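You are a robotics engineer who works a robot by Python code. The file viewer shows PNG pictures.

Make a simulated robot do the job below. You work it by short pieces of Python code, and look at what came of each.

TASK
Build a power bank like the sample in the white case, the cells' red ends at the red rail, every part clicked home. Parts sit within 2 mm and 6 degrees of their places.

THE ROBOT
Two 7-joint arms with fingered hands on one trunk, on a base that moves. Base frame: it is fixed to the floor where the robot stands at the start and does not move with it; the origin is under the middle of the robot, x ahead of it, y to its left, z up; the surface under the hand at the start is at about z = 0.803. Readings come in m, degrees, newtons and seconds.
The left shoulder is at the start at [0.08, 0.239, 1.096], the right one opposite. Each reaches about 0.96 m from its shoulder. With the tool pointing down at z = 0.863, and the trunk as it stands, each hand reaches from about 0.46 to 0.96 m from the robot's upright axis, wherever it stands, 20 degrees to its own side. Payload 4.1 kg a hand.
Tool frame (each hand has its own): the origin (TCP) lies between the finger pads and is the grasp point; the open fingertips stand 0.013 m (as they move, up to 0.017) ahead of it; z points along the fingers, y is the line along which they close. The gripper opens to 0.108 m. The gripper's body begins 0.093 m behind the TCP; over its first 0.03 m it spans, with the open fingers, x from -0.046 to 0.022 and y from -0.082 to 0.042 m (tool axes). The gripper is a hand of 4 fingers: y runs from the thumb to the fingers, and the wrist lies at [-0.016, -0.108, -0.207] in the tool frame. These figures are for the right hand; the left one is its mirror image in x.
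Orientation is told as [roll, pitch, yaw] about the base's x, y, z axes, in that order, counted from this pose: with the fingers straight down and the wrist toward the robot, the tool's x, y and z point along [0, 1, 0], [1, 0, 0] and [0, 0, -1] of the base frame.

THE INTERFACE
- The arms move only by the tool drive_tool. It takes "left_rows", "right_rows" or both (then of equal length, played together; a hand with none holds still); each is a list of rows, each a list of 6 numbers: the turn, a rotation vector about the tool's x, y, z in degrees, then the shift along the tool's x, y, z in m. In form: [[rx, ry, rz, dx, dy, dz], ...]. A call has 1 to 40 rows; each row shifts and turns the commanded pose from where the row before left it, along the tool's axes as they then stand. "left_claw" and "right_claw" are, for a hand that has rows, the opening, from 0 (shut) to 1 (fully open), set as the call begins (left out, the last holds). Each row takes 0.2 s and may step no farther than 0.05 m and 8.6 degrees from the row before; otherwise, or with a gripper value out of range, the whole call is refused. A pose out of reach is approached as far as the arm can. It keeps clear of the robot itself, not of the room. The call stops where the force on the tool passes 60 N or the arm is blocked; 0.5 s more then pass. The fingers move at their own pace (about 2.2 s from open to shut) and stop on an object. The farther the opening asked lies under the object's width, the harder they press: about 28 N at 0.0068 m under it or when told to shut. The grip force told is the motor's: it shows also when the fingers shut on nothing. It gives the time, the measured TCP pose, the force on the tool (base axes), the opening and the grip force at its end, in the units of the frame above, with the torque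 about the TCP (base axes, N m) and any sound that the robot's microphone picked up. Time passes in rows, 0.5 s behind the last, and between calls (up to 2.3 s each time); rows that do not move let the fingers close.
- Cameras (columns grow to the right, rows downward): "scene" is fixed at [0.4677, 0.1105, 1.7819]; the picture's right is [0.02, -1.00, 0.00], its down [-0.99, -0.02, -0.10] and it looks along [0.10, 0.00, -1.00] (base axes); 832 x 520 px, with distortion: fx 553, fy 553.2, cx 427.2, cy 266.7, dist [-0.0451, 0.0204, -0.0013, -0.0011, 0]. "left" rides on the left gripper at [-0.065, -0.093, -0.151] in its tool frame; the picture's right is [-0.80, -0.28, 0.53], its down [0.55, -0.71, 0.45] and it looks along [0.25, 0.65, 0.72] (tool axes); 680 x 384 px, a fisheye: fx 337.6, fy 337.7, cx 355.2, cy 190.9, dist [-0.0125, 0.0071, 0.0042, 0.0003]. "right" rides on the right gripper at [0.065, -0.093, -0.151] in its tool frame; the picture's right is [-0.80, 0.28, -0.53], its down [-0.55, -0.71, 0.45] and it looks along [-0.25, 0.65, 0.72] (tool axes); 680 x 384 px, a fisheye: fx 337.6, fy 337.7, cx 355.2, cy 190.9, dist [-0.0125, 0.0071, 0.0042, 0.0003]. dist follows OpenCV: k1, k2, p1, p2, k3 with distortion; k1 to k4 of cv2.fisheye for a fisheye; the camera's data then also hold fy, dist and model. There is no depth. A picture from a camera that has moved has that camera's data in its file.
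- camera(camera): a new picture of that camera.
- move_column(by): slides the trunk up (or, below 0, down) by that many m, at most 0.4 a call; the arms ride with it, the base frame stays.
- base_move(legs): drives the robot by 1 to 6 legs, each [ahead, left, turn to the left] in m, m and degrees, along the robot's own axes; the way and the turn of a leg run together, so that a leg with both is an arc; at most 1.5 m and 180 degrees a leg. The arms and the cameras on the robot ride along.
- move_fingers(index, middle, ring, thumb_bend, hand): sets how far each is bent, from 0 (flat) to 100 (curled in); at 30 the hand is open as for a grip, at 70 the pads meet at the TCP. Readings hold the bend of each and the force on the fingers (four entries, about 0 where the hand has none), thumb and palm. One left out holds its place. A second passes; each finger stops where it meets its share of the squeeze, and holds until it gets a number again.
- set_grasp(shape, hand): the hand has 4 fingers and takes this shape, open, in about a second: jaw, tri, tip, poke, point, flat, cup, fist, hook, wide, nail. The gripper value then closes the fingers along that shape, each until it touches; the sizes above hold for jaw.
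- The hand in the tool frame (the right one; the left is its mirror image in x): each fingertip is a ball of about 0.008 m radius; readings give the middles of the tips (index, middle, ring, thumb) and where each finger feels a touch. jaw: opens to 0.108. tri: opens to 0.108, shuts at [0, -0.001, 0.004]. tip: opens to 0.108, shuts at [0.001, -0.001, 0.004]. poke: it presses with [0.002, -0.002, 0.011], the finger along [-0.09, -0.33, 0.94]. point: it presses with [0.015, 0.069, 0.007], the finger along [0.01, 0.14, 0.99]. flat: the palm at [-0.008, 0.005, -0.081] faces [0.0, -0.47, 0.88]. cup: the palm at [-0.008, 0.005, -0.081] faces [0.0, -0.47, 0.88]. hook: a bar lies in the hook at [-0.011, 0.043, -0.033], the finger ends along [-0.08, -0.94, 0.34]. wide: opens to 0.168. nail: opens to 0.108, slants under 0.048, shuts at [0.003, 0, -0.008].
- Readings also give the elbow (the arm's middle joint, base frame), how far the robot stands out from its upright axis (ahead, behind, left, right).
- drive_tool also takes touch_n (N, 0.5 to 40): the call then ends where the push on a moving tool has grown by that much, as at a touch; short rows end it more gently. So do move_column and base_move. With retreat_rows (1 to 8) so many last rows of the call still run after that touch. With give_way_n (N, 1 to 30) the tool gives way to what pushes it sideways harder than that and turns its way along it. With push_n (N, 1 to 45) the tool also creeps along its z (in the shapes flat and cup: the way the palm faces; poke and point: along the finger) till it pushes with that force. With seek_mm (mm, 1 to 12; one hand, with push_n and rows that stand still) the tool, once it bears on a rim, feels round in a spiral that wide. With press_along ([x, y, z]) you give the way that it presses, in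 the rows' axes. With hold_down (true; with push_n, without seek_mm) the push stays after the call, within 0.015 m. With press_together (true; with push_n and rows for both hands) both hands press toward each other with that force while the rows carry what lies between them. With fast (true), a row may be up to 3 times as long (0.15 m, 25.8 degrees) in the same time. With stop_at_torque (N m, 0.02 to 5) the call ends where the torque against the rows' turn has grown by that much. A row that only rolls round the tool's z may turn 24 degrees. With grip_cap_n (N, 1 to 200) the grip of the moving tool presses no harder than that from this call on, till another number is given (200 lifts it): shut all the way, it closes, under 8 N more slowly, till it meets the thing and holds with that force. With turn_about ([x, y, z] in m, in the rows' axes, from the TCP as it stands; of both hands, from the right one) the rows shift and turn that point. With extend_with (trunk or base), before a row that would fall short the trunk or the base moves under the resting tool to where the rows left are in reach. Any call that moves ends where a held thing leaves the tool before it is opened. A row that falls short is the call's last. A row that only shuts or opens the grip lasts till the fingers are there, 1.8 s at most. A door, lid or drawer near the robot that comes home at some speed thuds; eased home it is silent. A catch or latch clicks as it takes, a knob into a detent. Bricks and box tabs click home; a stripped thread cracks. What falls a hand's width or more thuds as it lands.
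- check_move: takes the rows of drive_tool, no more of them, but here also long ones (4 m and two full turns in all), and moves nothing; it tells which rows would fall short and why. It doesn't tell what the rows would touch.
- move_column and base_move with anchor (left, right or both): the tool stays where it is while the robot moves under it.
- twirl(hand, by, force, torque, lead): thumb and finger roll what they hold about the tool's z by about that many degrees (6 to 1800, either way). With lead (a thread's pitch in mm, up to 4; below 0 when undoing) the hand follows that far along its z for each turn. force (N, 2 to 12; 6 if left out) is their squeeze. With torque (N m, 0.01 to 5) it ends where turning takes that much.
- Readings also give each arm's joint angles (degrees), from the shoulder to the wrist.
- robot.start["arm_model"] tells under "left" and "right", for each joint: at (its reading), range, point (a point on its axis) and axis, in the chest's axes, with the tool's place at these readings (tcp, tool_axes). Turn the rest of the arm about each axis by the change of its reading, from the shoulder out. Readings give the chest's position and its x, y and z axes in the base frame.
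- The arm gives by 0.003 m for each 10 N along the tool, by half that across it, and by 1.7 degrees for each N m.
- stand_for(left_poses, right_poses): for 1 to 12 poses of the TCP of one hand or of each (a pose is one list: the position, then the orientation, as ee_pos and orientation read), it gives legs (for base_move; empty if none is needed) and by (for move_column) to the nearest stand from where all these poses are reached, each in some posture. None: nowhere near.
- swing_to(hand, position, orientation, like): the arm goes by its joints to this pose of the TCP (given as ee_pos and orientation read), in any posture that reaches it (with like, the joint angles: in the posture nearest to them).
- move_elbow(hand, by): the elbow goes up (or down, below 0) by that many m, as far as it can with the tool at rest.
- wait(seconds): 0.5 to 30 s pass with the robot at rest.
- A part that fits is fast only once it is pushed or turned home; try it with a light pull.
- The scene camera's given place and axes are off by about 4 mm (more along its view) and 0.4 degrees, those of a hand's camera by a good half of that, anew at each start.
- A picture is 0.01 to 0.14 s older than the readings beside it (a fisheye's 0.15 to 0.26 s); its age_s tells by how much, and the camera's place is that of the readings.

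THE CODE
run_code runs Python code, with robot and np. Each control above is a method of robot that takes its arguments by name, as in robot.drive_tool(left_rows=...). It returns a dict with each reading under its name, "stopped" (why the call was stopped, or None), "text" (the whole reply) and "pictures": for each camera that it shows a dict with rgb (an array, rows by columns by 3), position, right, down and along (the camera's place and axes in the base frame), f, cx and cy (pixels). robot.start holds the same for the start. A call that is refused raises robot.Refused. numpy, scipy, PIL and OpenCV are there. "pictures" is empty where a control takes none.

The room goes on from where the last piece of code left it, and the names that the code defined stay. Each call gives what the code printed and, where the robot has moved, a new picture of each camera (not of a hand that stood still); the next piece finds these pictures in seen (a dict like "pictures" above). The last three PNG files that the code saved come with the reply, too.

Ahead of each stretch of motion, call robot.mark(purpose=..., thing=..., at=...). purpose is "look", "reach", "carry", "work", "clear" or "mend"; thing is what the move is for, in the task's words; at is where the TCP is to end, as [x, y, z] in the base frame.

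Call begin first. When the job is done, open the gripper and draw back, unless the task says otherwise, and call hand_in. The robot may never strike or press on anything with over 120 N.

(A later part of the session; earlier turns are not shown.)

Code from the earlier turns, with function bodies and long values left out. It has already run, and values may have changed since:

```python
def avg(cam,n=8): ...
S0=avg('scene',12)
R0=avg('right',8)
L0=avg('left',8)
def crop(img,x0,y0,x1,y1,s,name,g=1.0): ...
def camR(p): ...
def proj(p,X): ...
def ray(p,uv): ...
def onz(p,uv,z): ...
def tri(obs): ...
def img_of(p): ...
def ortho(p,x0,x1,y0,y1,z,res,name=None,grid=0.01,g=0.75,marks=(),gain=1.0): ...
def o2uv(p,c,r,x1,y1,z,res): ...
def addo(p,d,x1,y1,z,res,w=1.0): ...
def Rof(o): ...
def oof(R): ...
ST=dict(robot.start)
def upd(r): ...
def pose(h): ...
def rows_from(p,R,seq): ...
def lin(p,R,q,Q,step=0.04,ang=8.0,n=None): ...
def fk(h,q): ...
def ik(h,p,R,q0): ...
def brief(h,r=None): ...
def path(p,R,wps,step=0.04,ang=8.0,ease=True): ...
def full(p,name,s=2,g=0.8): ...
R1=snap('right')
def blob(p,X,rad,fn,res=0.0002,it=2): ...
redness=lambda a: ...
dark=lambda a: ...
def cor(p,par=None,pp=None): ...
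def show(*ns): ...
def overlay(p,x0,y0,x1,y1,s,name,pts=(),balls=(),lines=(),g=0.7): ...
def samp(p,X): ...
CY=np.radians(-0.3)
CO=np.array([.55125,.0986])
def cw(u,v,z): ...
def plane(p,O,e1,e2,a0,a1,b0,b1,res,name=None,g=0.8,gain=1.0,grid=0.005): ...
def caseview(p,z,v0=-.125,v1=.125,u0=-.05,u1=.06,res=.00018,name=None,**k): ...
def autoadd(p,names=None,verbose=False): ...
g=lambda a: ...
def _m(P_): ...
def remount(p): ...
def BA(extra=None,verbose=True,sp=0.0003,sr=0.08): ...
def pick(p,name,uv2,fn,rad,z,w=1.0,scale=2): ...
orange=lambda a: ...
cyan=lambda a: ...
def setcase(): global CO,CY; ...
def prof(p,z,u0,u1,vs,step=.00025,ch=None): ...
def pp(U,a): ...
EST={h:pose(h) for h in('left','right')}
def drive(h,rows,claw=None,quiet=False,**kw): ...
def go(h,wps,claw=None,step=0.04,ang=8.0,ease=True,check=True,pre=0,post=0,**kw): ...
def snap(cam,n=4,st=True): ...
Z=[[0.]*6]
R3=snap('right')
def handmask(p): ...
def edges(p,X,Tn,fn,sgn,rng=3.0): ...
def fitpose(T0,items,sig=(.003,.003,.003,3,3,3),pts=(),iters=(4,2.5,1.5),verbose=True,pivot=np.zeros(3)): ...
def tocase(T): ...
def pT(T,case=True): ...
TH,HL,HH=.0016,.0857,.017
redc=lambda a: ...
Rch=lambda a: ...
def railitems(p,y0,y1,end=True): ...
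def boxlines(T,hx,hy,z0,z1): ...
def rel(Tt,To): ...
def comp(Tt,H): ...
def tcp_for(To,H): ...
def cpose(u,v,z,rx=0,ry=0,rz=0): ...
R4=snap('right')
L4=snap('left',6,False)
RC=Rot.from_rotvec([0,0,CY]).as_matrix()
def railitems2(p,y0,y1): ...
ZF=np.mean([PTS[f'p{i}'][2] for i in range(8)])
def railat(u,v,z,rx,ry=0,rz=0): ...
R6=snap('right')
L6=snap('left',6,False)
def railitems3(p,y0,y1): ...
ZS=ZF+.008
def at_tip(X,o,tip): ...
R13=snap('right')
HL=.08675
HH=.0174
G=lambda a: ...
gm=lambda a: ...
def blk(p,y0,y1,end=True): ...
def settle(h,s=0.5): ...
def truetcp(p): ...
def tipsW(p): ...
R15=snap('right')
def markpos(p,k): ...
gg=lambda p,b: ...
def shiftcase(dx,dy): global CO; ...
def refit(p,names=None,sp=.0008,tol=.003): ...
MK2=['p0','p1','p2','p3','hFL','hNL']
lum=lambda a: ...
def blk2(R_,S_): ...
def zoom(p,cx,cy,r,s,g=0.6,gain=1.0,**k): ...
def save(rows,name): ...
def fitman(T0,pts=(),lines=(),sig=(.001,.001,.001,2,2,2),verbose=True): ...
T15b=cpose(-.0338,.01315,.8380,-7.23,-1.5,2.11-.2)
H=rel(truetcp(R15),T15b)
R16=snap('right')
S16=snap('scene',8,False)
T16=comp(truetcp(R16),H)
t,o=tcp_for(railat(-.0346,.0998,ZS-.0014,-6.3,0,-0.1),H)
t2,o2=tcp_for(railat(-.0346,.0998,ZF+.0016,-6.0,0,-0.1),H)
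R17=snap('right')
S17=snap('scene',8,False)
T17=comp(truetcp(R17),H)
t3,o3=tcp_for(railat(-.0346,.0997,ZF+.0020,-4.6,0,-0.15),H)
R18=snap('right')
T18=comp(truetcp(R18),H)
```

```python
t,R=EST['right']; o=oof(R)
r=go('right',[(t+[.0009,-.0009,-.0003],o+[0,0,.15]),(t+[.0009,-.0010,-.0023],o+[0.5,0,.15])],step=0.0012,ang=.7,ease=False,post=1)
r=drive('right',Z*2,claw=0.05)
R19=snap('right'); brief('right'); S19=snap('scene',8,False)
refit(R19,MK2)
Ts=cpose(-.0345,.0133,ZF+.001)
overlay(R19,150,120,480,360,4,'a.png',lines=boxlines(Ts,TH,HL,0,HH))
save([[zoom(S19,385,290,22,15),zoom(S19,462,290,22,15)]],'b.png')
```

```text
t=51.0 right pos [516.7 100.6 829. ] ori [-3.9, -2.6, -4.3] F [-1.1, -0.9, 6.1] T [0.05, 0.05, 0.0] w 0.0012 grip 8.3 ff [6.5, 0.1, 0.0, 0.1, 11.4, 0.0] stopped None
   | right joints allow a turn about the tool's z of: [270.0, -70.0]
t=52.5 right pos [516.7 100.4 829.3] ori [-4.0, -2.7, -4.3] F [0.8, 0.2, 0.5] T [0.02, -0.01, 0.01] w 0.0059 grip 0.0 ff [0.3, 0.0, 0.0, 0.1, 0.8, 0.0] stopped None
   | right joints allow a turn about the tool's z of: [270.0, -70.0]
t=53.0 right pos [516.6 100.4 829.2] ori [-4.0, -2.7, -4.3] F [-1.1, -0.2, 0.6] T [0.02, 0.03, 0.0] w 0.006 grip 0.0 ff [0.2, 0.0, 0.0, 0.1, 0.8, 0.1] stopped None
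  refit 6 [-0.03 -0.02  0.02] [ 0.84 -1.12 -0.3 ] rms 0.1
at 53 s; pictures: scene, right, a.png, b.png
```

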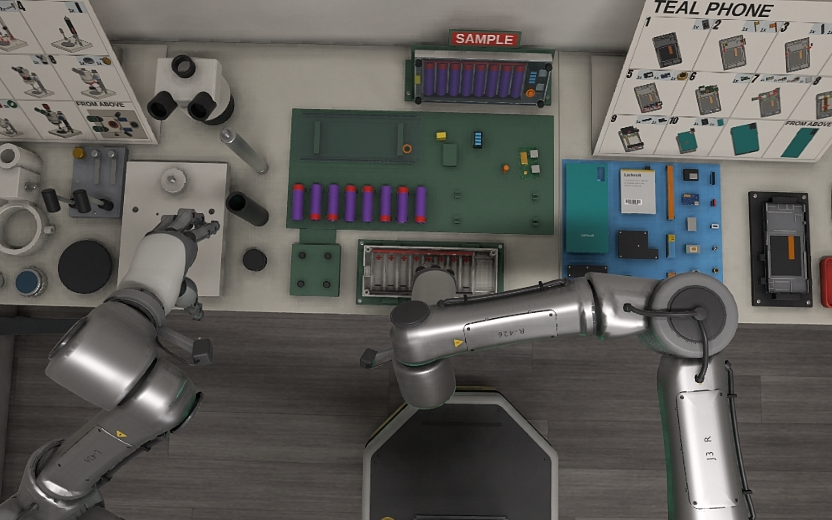

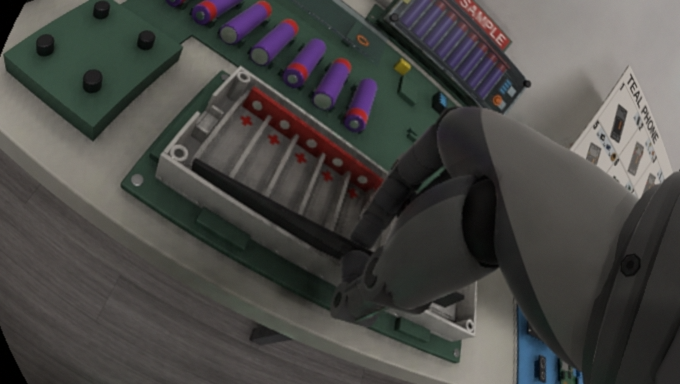

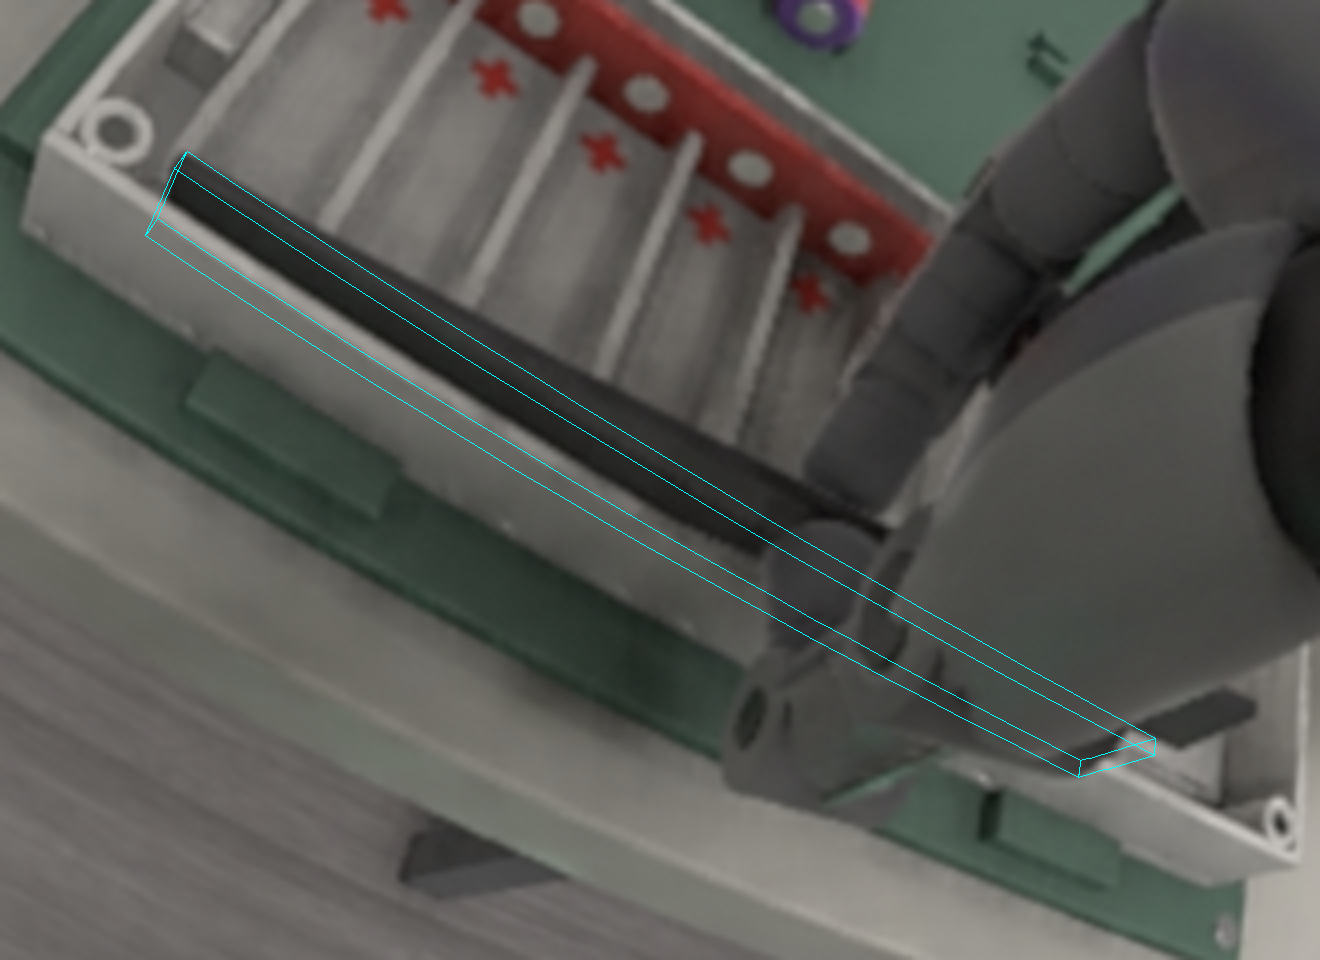

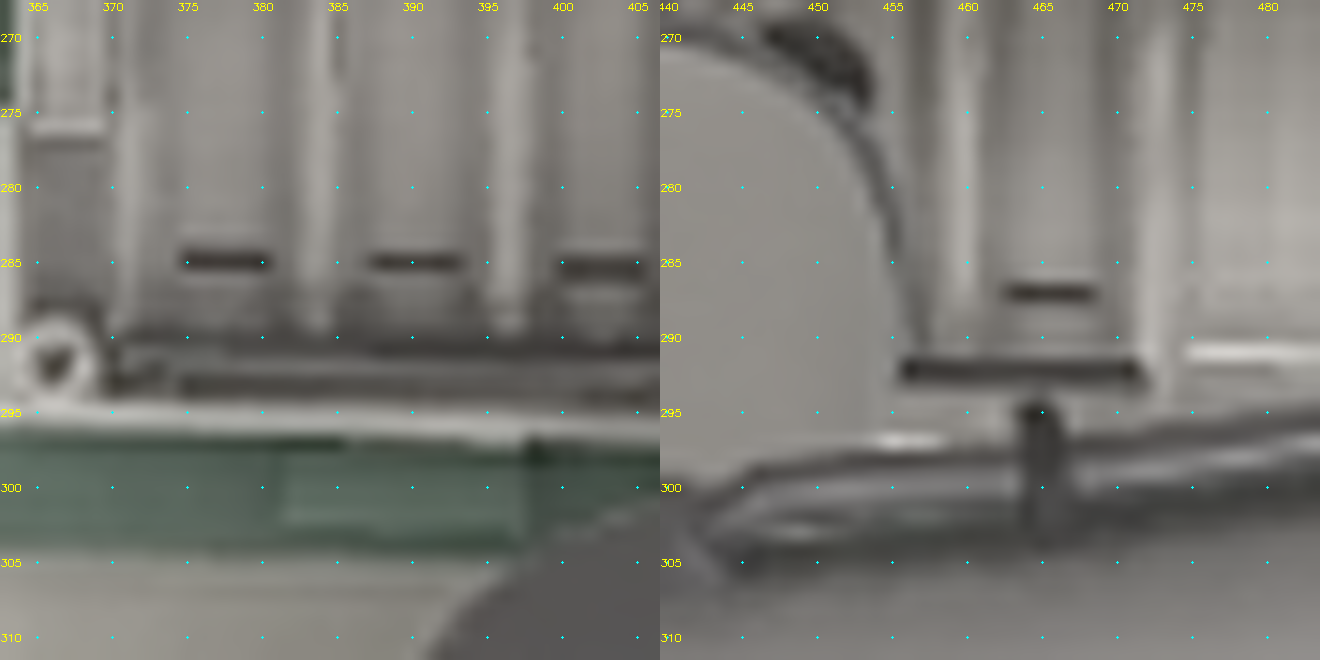

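```python
r=drive('right',Z*2,claw=0.10)
R19=snap('right'); brief('right'); S19=snap('scene',8,False)
refit(R19,MK2)
overlay(R19,150,120,480,360,4,'a.png',lines=boxlines(Ts,TH,HL,0,HH))
save([[zoom(S19,385,290,22,15),zoom(S19,462,290,22,15)]],'b.png')
```

```text
t=53.7 right pos [516.7 100.4 829.3] ori [-4.0, -2.7, -4.3] F [-0.2, 0.1, -0.3] T [0.04, 0.05, -0.01] w 0.0126 grip 0.0 ff [0.0, 0.0, 0.0, 0.0, 0.6, 0.0] stopped None
   | right joints allow a turn about the tool's z of: [270.0, -70.0]
t=54.2 right pos [516.5 100.5 829.7] ori [-4.0, -2.7, -4.3] F [-0.8, 0.0, 1.2] T [0.01, 0.01, 0.03] w 0.0114 grip 0.0 ff [0.1, 0.0, 0.0, 0.0, 1.7, 0.1] stopped None
  refit 6 [-0.04 -0.    0.02] [ 0.98 -1.23 -0.7 ] rms 0.12
at 54 s; pictures: scene, right, a.png, b.png
```

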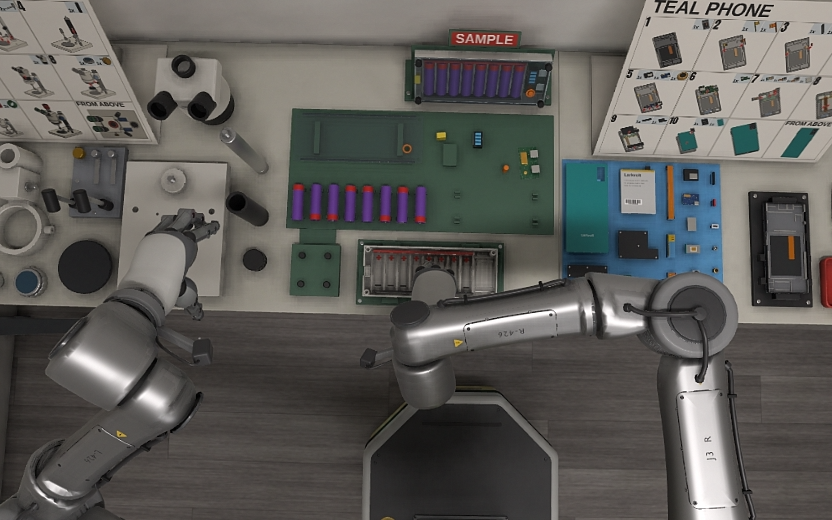

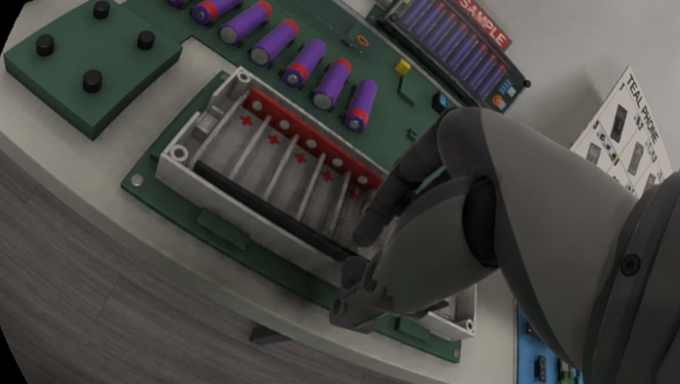

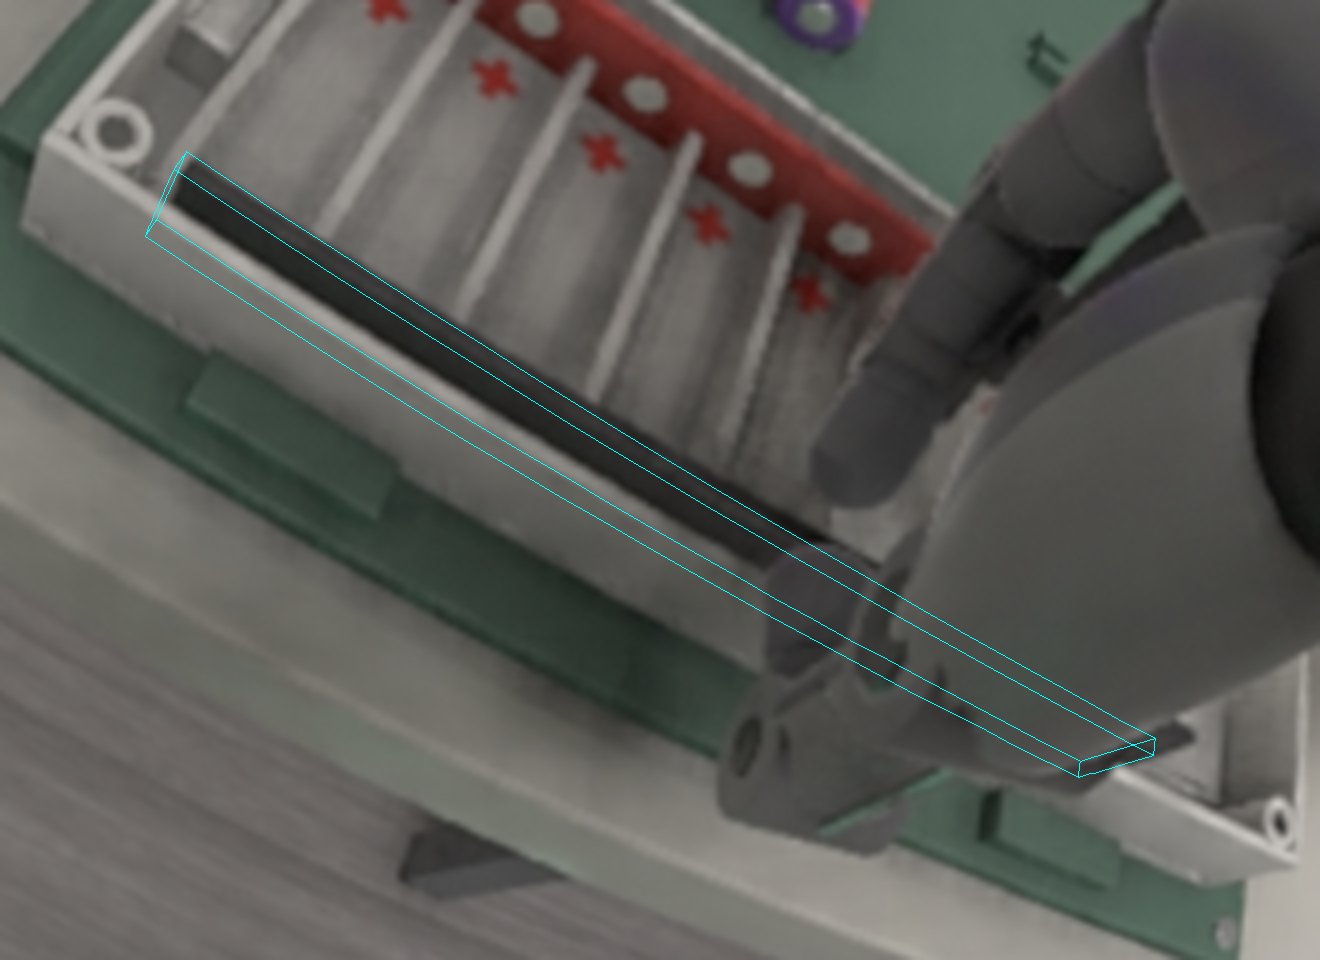

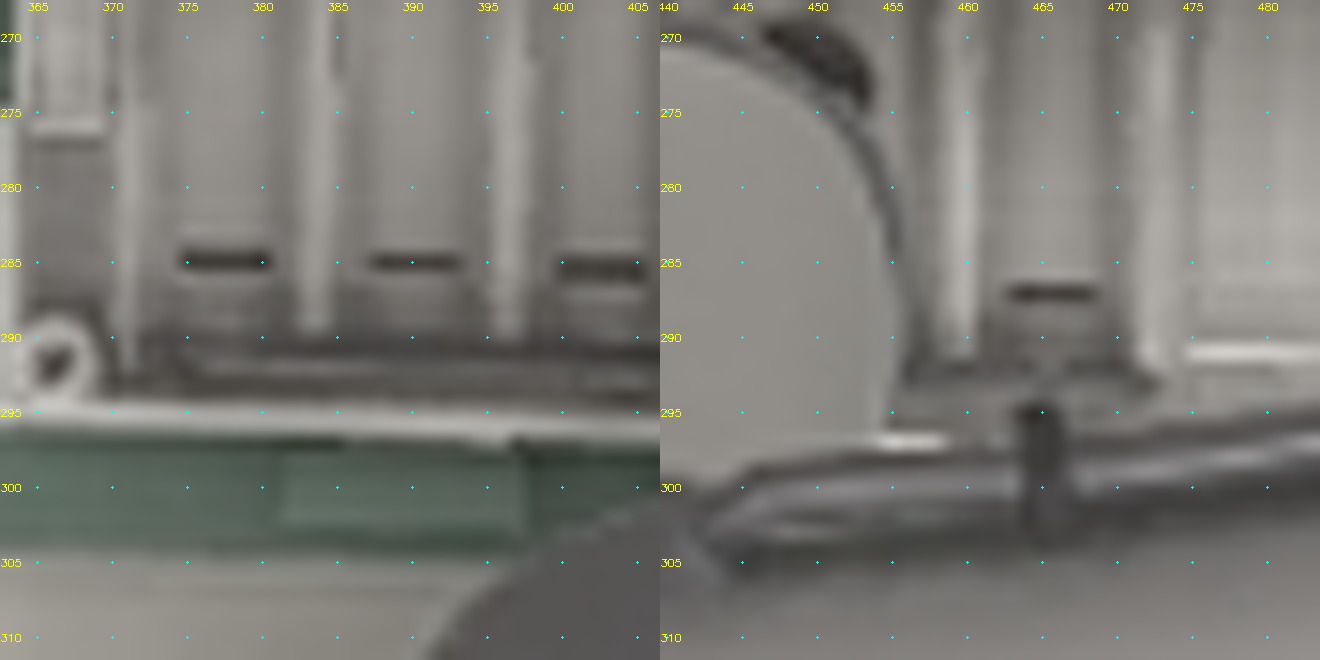

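```python
save([[zoom(R19,200,165,22,15),zoom(R19,435,305,22,15)],[zoom(R19,260,205,22,15),zoom(R19,335,250,22,15)]],'a.png')
a=plane(R19,cw(-.0363,0,0),cw(0,-1,0)-cw(0,0,0),(0,0,1),-.11,.09,.81,.85,.00014,'b.png',g=.55)
```

```text
at 54 s; pictures: a.png, b.png
```

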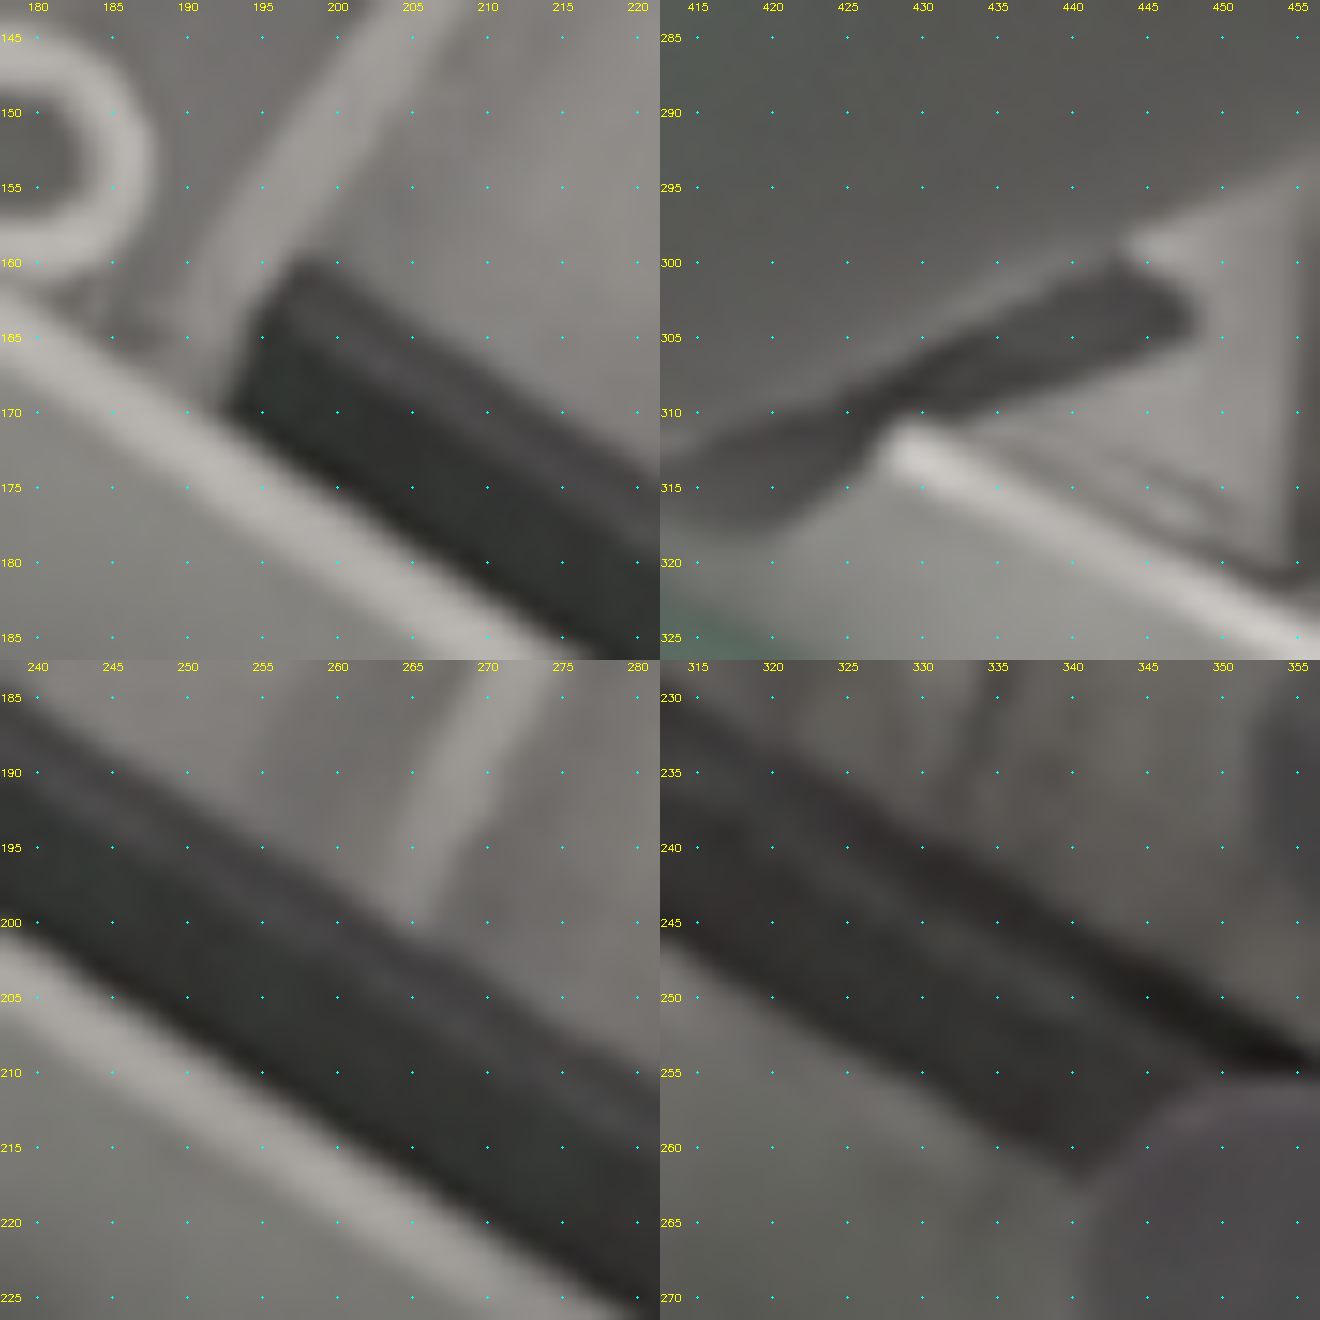

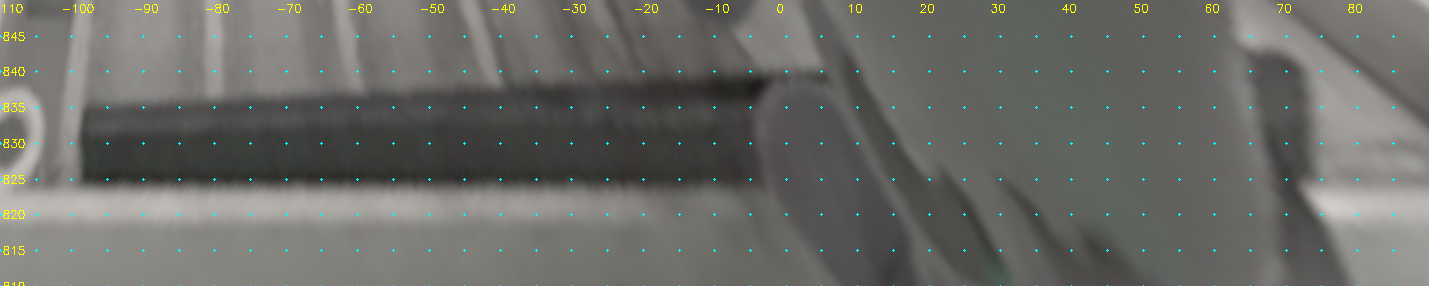

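```python
EST['right']=truetcp(R19); t,R=EST['right']
THB=np.array([.0029,-.0051,-.0095])
oP=(0,8,np.degrees(CY))
tp=at_tip(cw(-.0343,.0105,.846),oP,THB)
robot.mark(purpose='work',thing='black rail',at=[float(a) for a in tp-[0,0,.010]])
r=go('right',[(t+[0,0,.008],oof(R))],step=0.008,ease=False)
r=go('right',[(tp,oP)],step=0.01,ang=5,claw=0,grip_cap_n=15)
r=go('right',[(tp-[0,0,.012],oP)],step=0.0015,ease=False,touch_n=3)
t,R=EST['right']; print([tocase((t+R@np.array(x),RC))[0]*1000 for x in np.array(ST['right_fingertips'])[[0,3]]])
r=go('right',[(t+[0,.0035,-.0003],oof(R))],step=0.001,ease=False)
R20=snap('right'); brief('right'); refit(R20,MK2); print([tocase((x,RC))[0]*1000 for x in tipsW(R20)[[0,3]]])
a=plane(R20,cw(-.0363,0,0),cw(0,-1,0)-cw(0,0,0),(0,0,1),-.11,.09,.81,.85,.00014,'b.png',g=.55)
```

```text
t=55.1 right pos [516.6 100.4 834.5] ori [-4.0, -2.7, -4.3] F [-0.1, -0.6, 0.5] T [0.01, 0.01, -0.01] w 0.0101 grip 0.0 ff [0.1, 0.0, 0.1, 0.0, 0.1, 0.0] stopped None
   | right joints allow a turn about the tool's z of: [270.0, -70.0]
t=56.6 right pos [522.6 106.3 833.7] ori [0.2, 8.1, -0.6] F [0.6, -0.5, -0.2] T [-0.03, -0.03, 0.01] w 0.0001 grip 14.7 ff [0.1, 0.0, 0.0, 0.1, 0.0, 0.1] stopped None
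   | right joints allow a turn about the tool's z of: [330.0, -60.0]
t=58.1 right pos [523.1 106.3 831.1] ori [0.2, 8.1, -0.6] F [-0.3, 0.1, 0.2] T [-0.01, -0.02, 0.0] w 0.0001 grip 14.7 ff [0.0, 0.0, 0.1, 0.0, 0.1, 0.0] stopped stopped in row 5 (right hand): the force on the tool changed by as much as was asked; the commanded pose now lies on the row's line, as far along as the tool got
   | right joints allow a turn about the tool's z of: [330.0, -60.0]
   | stopped in row 5 (right hand): the force on the tool changed by as much as was asked; the commanded pose now lies on the row's line, as far along as the tool got
[array([-22.9719,  11.6274, 838.3879]), array([-32.6907,  10.4265, 841.7869])]
t=59.4 right pos [522.5 110.8 828.5] ori [0.2, 8.1, -0.6] F [0.4, 0.2, -0.2] T [0.02, 0.0, -0.04] w 0.0001 grip 15.0 ff [0.0, 0.0, 0.0, 0.0, 0.0, 0.1] stopped None
   | right joints allow a turn about the tool's z of: [330.0, -60.0]
t=59.9 right pos [522.6 110.7 828.6] ori [0.2, 8.1, -0.6] F [-0.9, 0.6, 0.3] T [-0.01, 0.0, 0.01] w 0.0001 grip 15.3 ff [0.1, 0.0, 0.0, 0.1, 0.0, 0.0] stopped None
  refit 6 [-0.01 -0.05  0.09] [-0.67 -0.57  0.74] rms 0.08
[array([-24.1902,  15.4531, 836.6357]), array([-33.9103,  14.2383, 840.026 ])]
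at 60 s; pictures: scene, right, b.png
```

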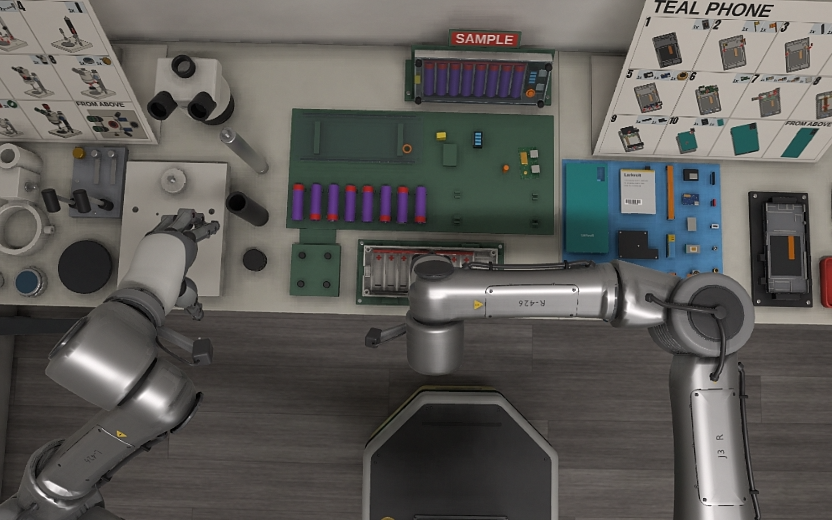

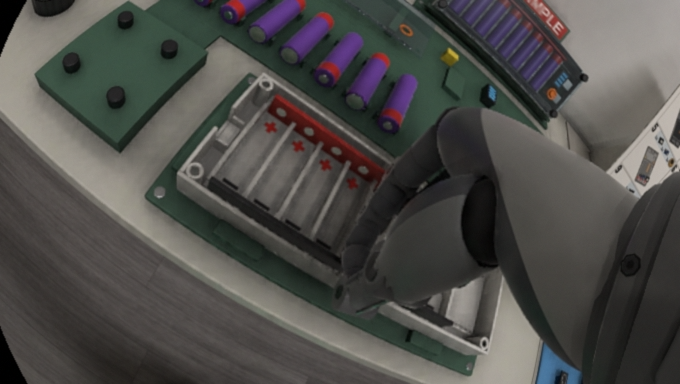

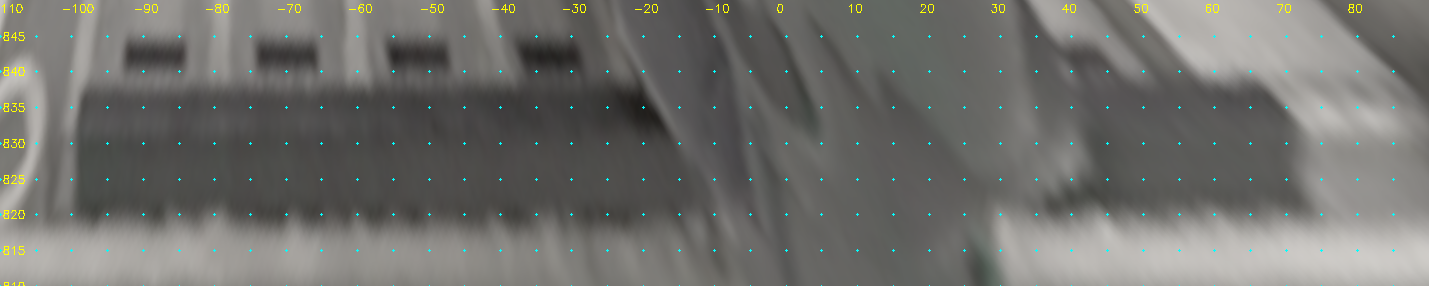

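```python
EST['right']=truetcp(R20); t,R=EST['right']
r=go('right',[(t+[-.0003,-.0005,-.009],oof(R))],step=0.0015,ease=False,touch_n=10)
R21=snap('right'); brief('right'); refit(R21,MK2); print([tocase((x,RC))[0]*1000 for x in tipsW(R21)[[0,3]]])
a=plane(R21,cw(-.0363,0,0),cw(0,-1,0)-cw(0,0,0),(0,0,1),-.11,.09,.81,.85,.00014,'b.png',g=.55)
```

```text
t=62.1 right pos [522.5 109.8 825.9] ori [0.2, 8.1, -0.6] F [1.7, -0.4, 1.0] T [0.01, 0.01, -0.03] w 0.0001 grip 15.2 ff [0.0, 0.1, 0.0, 0.1, 0.0, 0.0] stopped stopped in row 7 (right hand): the force on the tool changed by as much as was asked; the commanded pose now lies on the row's line, as far along as the tool got
   | right joints allow a turn about the tool's z of: [330.0, -60.0]
   | heard: snap
   | stopped in row 7 (right hand): the force on the tool changed by as much as was asked; the commanded pose now lies on the row's line, as far along as the tool got
t=62.6 right pos [522.4 109.8 825.9] ori [0.2, 8.1, -0.6] F [1.2, 1.3, 2.8] T [0.01, 0.03, 0.01] w 0.0001 grip 15.6 ff [0.1, 0.1, 0.0, 0.0, 0.0, 0.0] stopped None
  refit 6 [-0.01 -0.01  0.07] [-0.11  0.02 -0.1 ] rms 0.05
[array([-23.8193,  15.1432, 833.0845]), array([-33.5373,  13.9313, 836.4818])]
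at 63 s; pictures: scene, right, b.png
```

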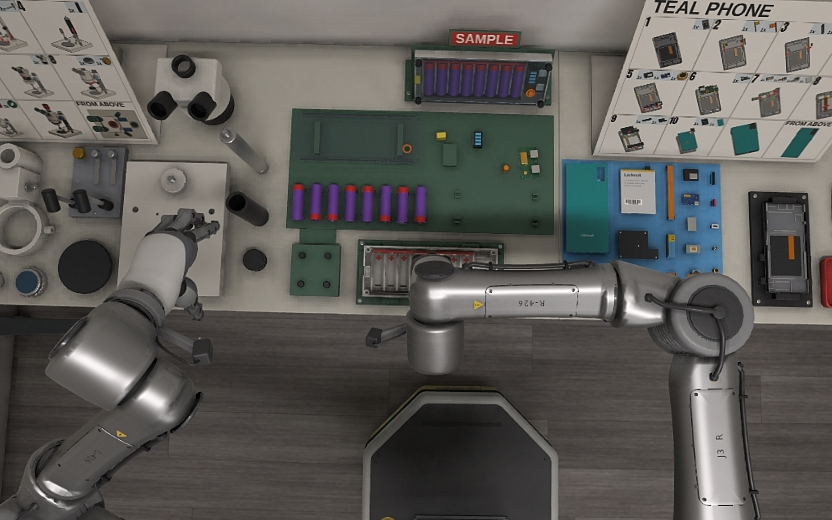

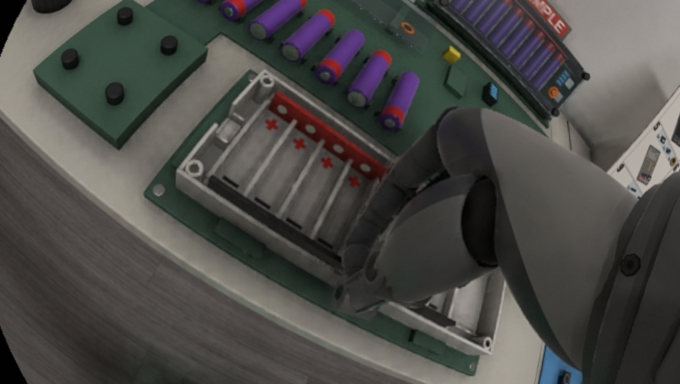

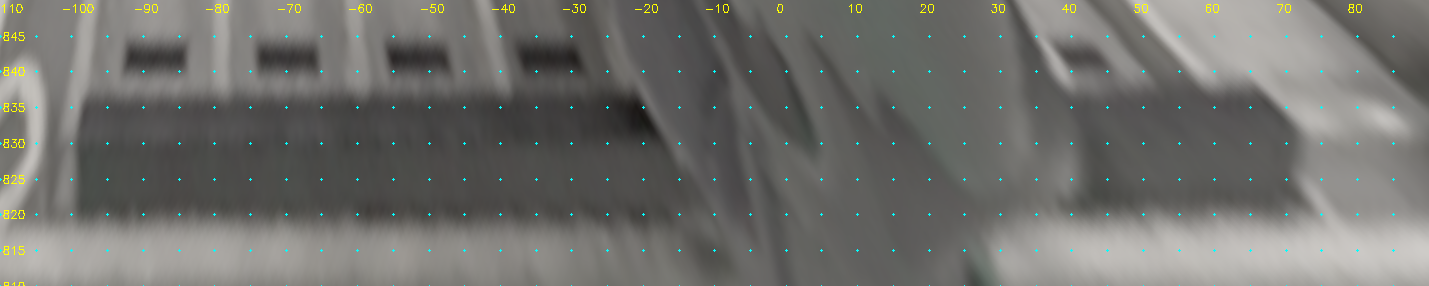

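```python
CO_now=CO.copy(); CO=CO-[.0003,.0004]
a=caseview(R3,ZF+.003,v0=.07,v1=.125,u0=-.005,u1=.048,res=.00008,g=1.2,gain=1.15)
b=caseview(R1,ZF+.003,v0=.07,v1=.125,u0=-.045,u1=.008,res=.00008,g=1.2,gain=1.4)
CO=CO_now
c=caseview(R21,ZF+.003,v0=.07,v1=.125,u0=-.04,u1=.013,res=.00008,g=1.2,gain=1.2)
d=caseview(R13,ZF+.003,v0=.07,v1=.125,u0=-.04,u1=.013,res=.00008,g=1.2,gain=1.2)
m=min(x.shape[0] for x in(a,b,c,d))
save([[a[:m],b[:m]],[c[:m],d[:m]]],'a.png')
e1,e2=(0,-1,0),(1,0,0)
save([[plane(P_,(0,0,.807),e1,e2,.05,.11,.715,.795,.00013,g=.6) for P_ in (S0,R0,L0)]],'b.png')
crop(img_of(R3),430,20,540,120,12,'c.png',.6)
```

```text
at 63 s; pictures: a.png, b.png, c.png
```

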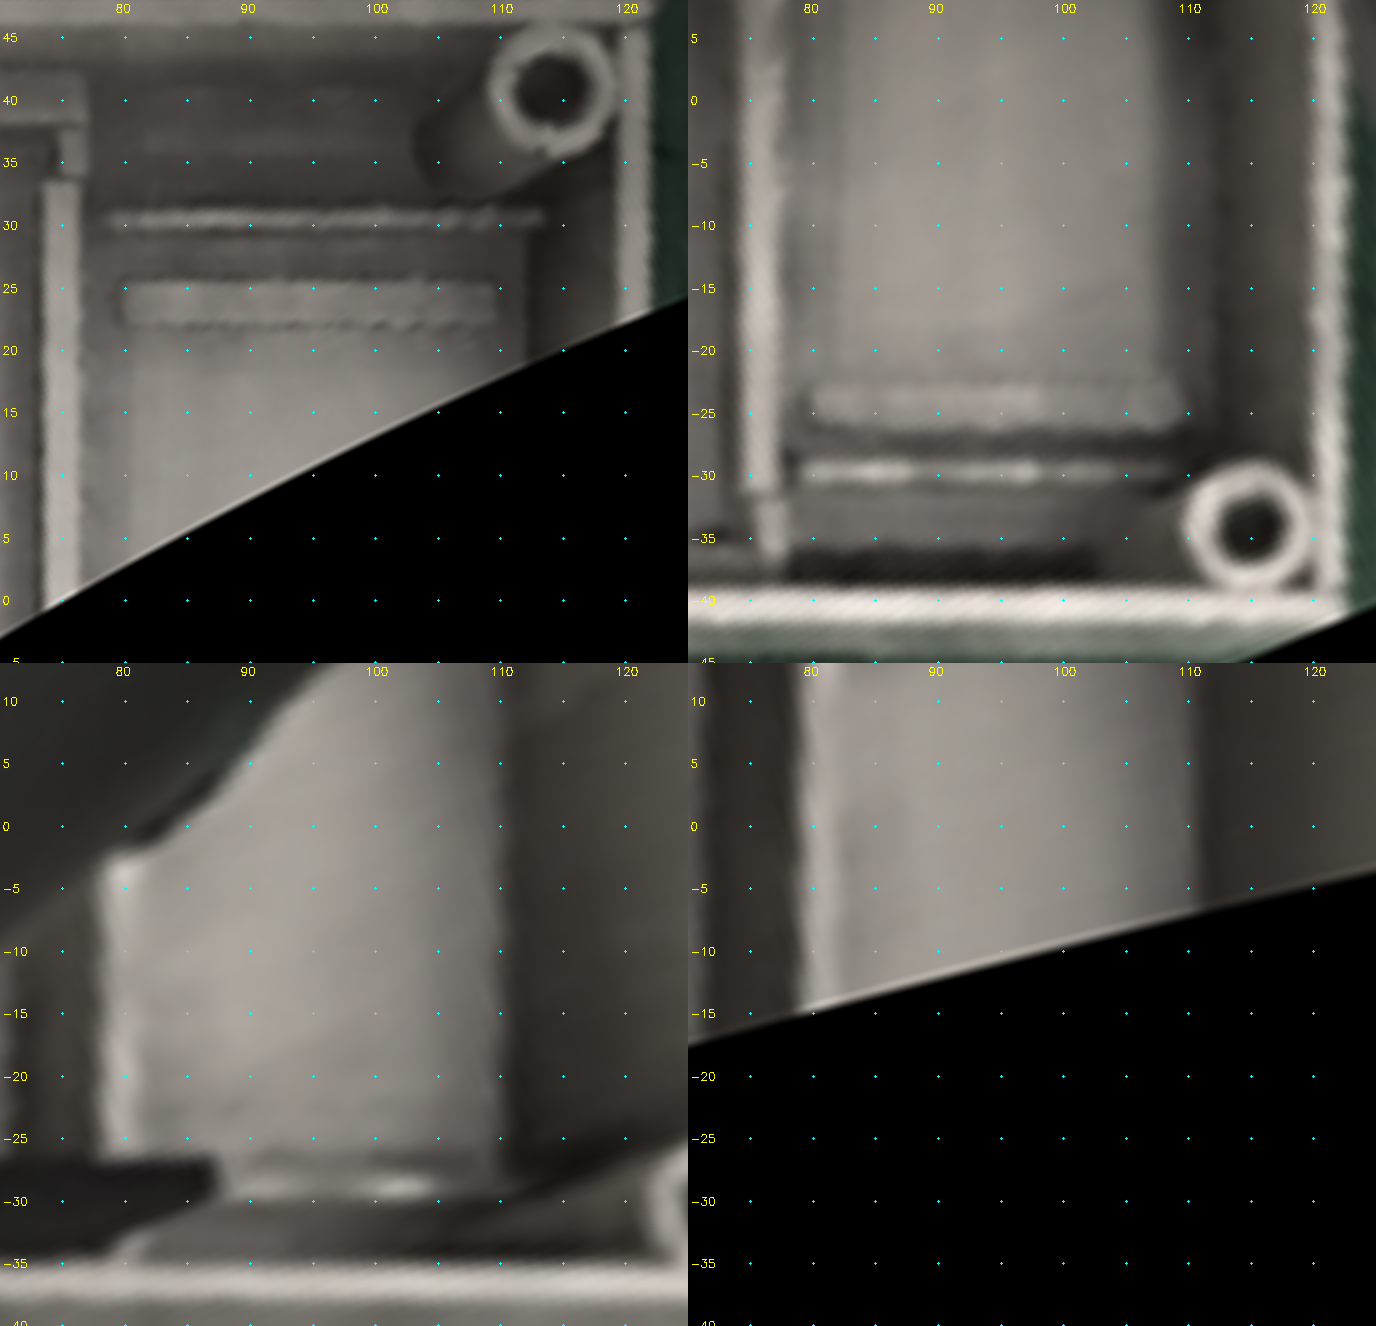

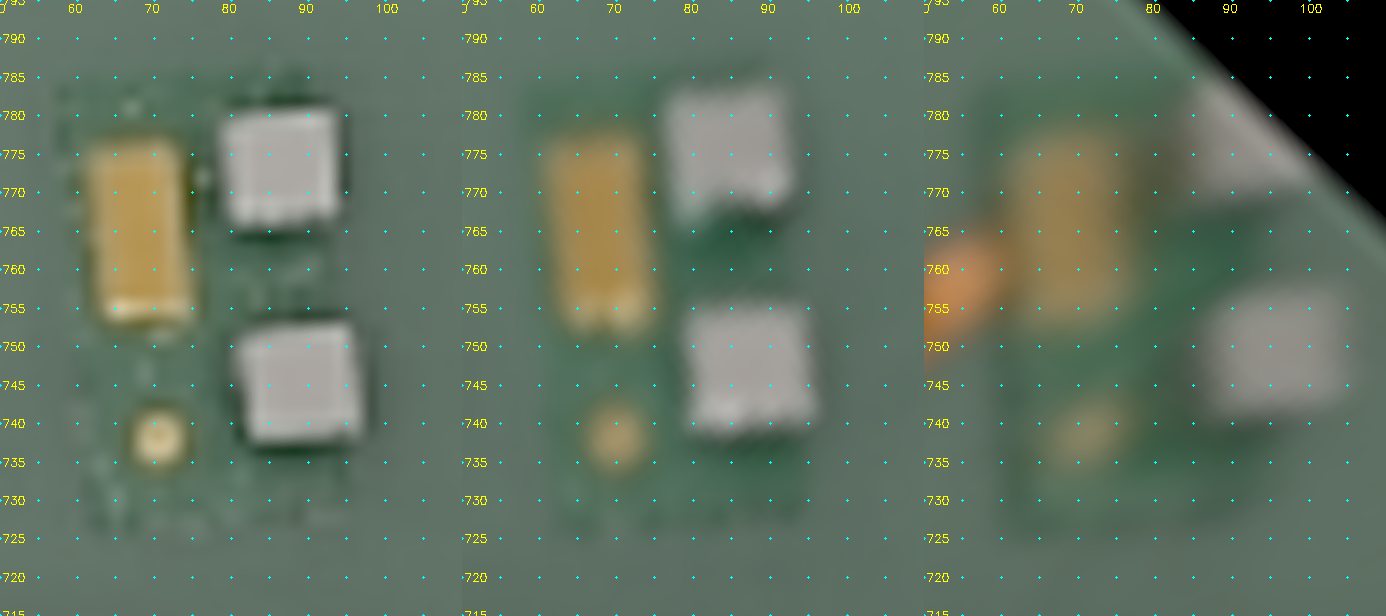

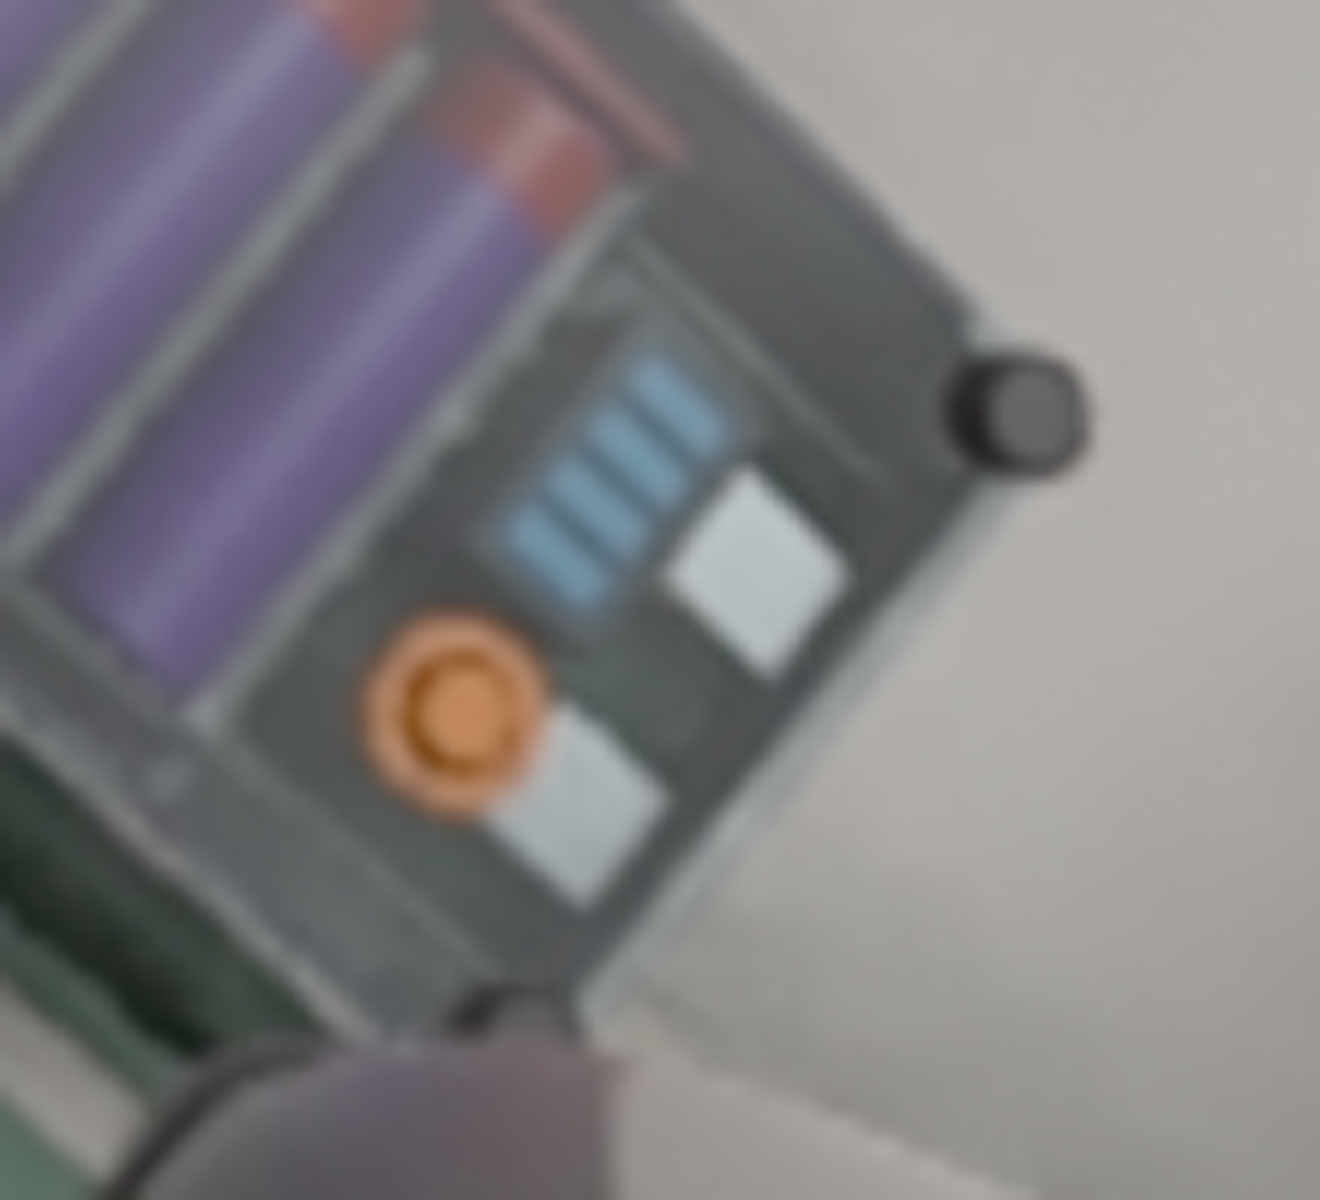

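```python
def toolview(p,T,x=0.002,name=None,g=.55):
    t,R=T; return plane(p,t+R[:,0]*x,R[:,1],-R[:,2],-.06,.06,-.015,.08,.00018,name,g=g)
Lnow=snap('left',8,False)
save([[toolview(L4,truetcp(R4)),toolview(L6,truetcp(R6))],[toolview(R1,truetcp(R1)),toolview(R3,truetcp(R3))]],'a.png')
crop(img_of(L4),590,20,680,170,8,'b.png',.55)
```

```text
at 63 s; pictures: a.png, b.png
```

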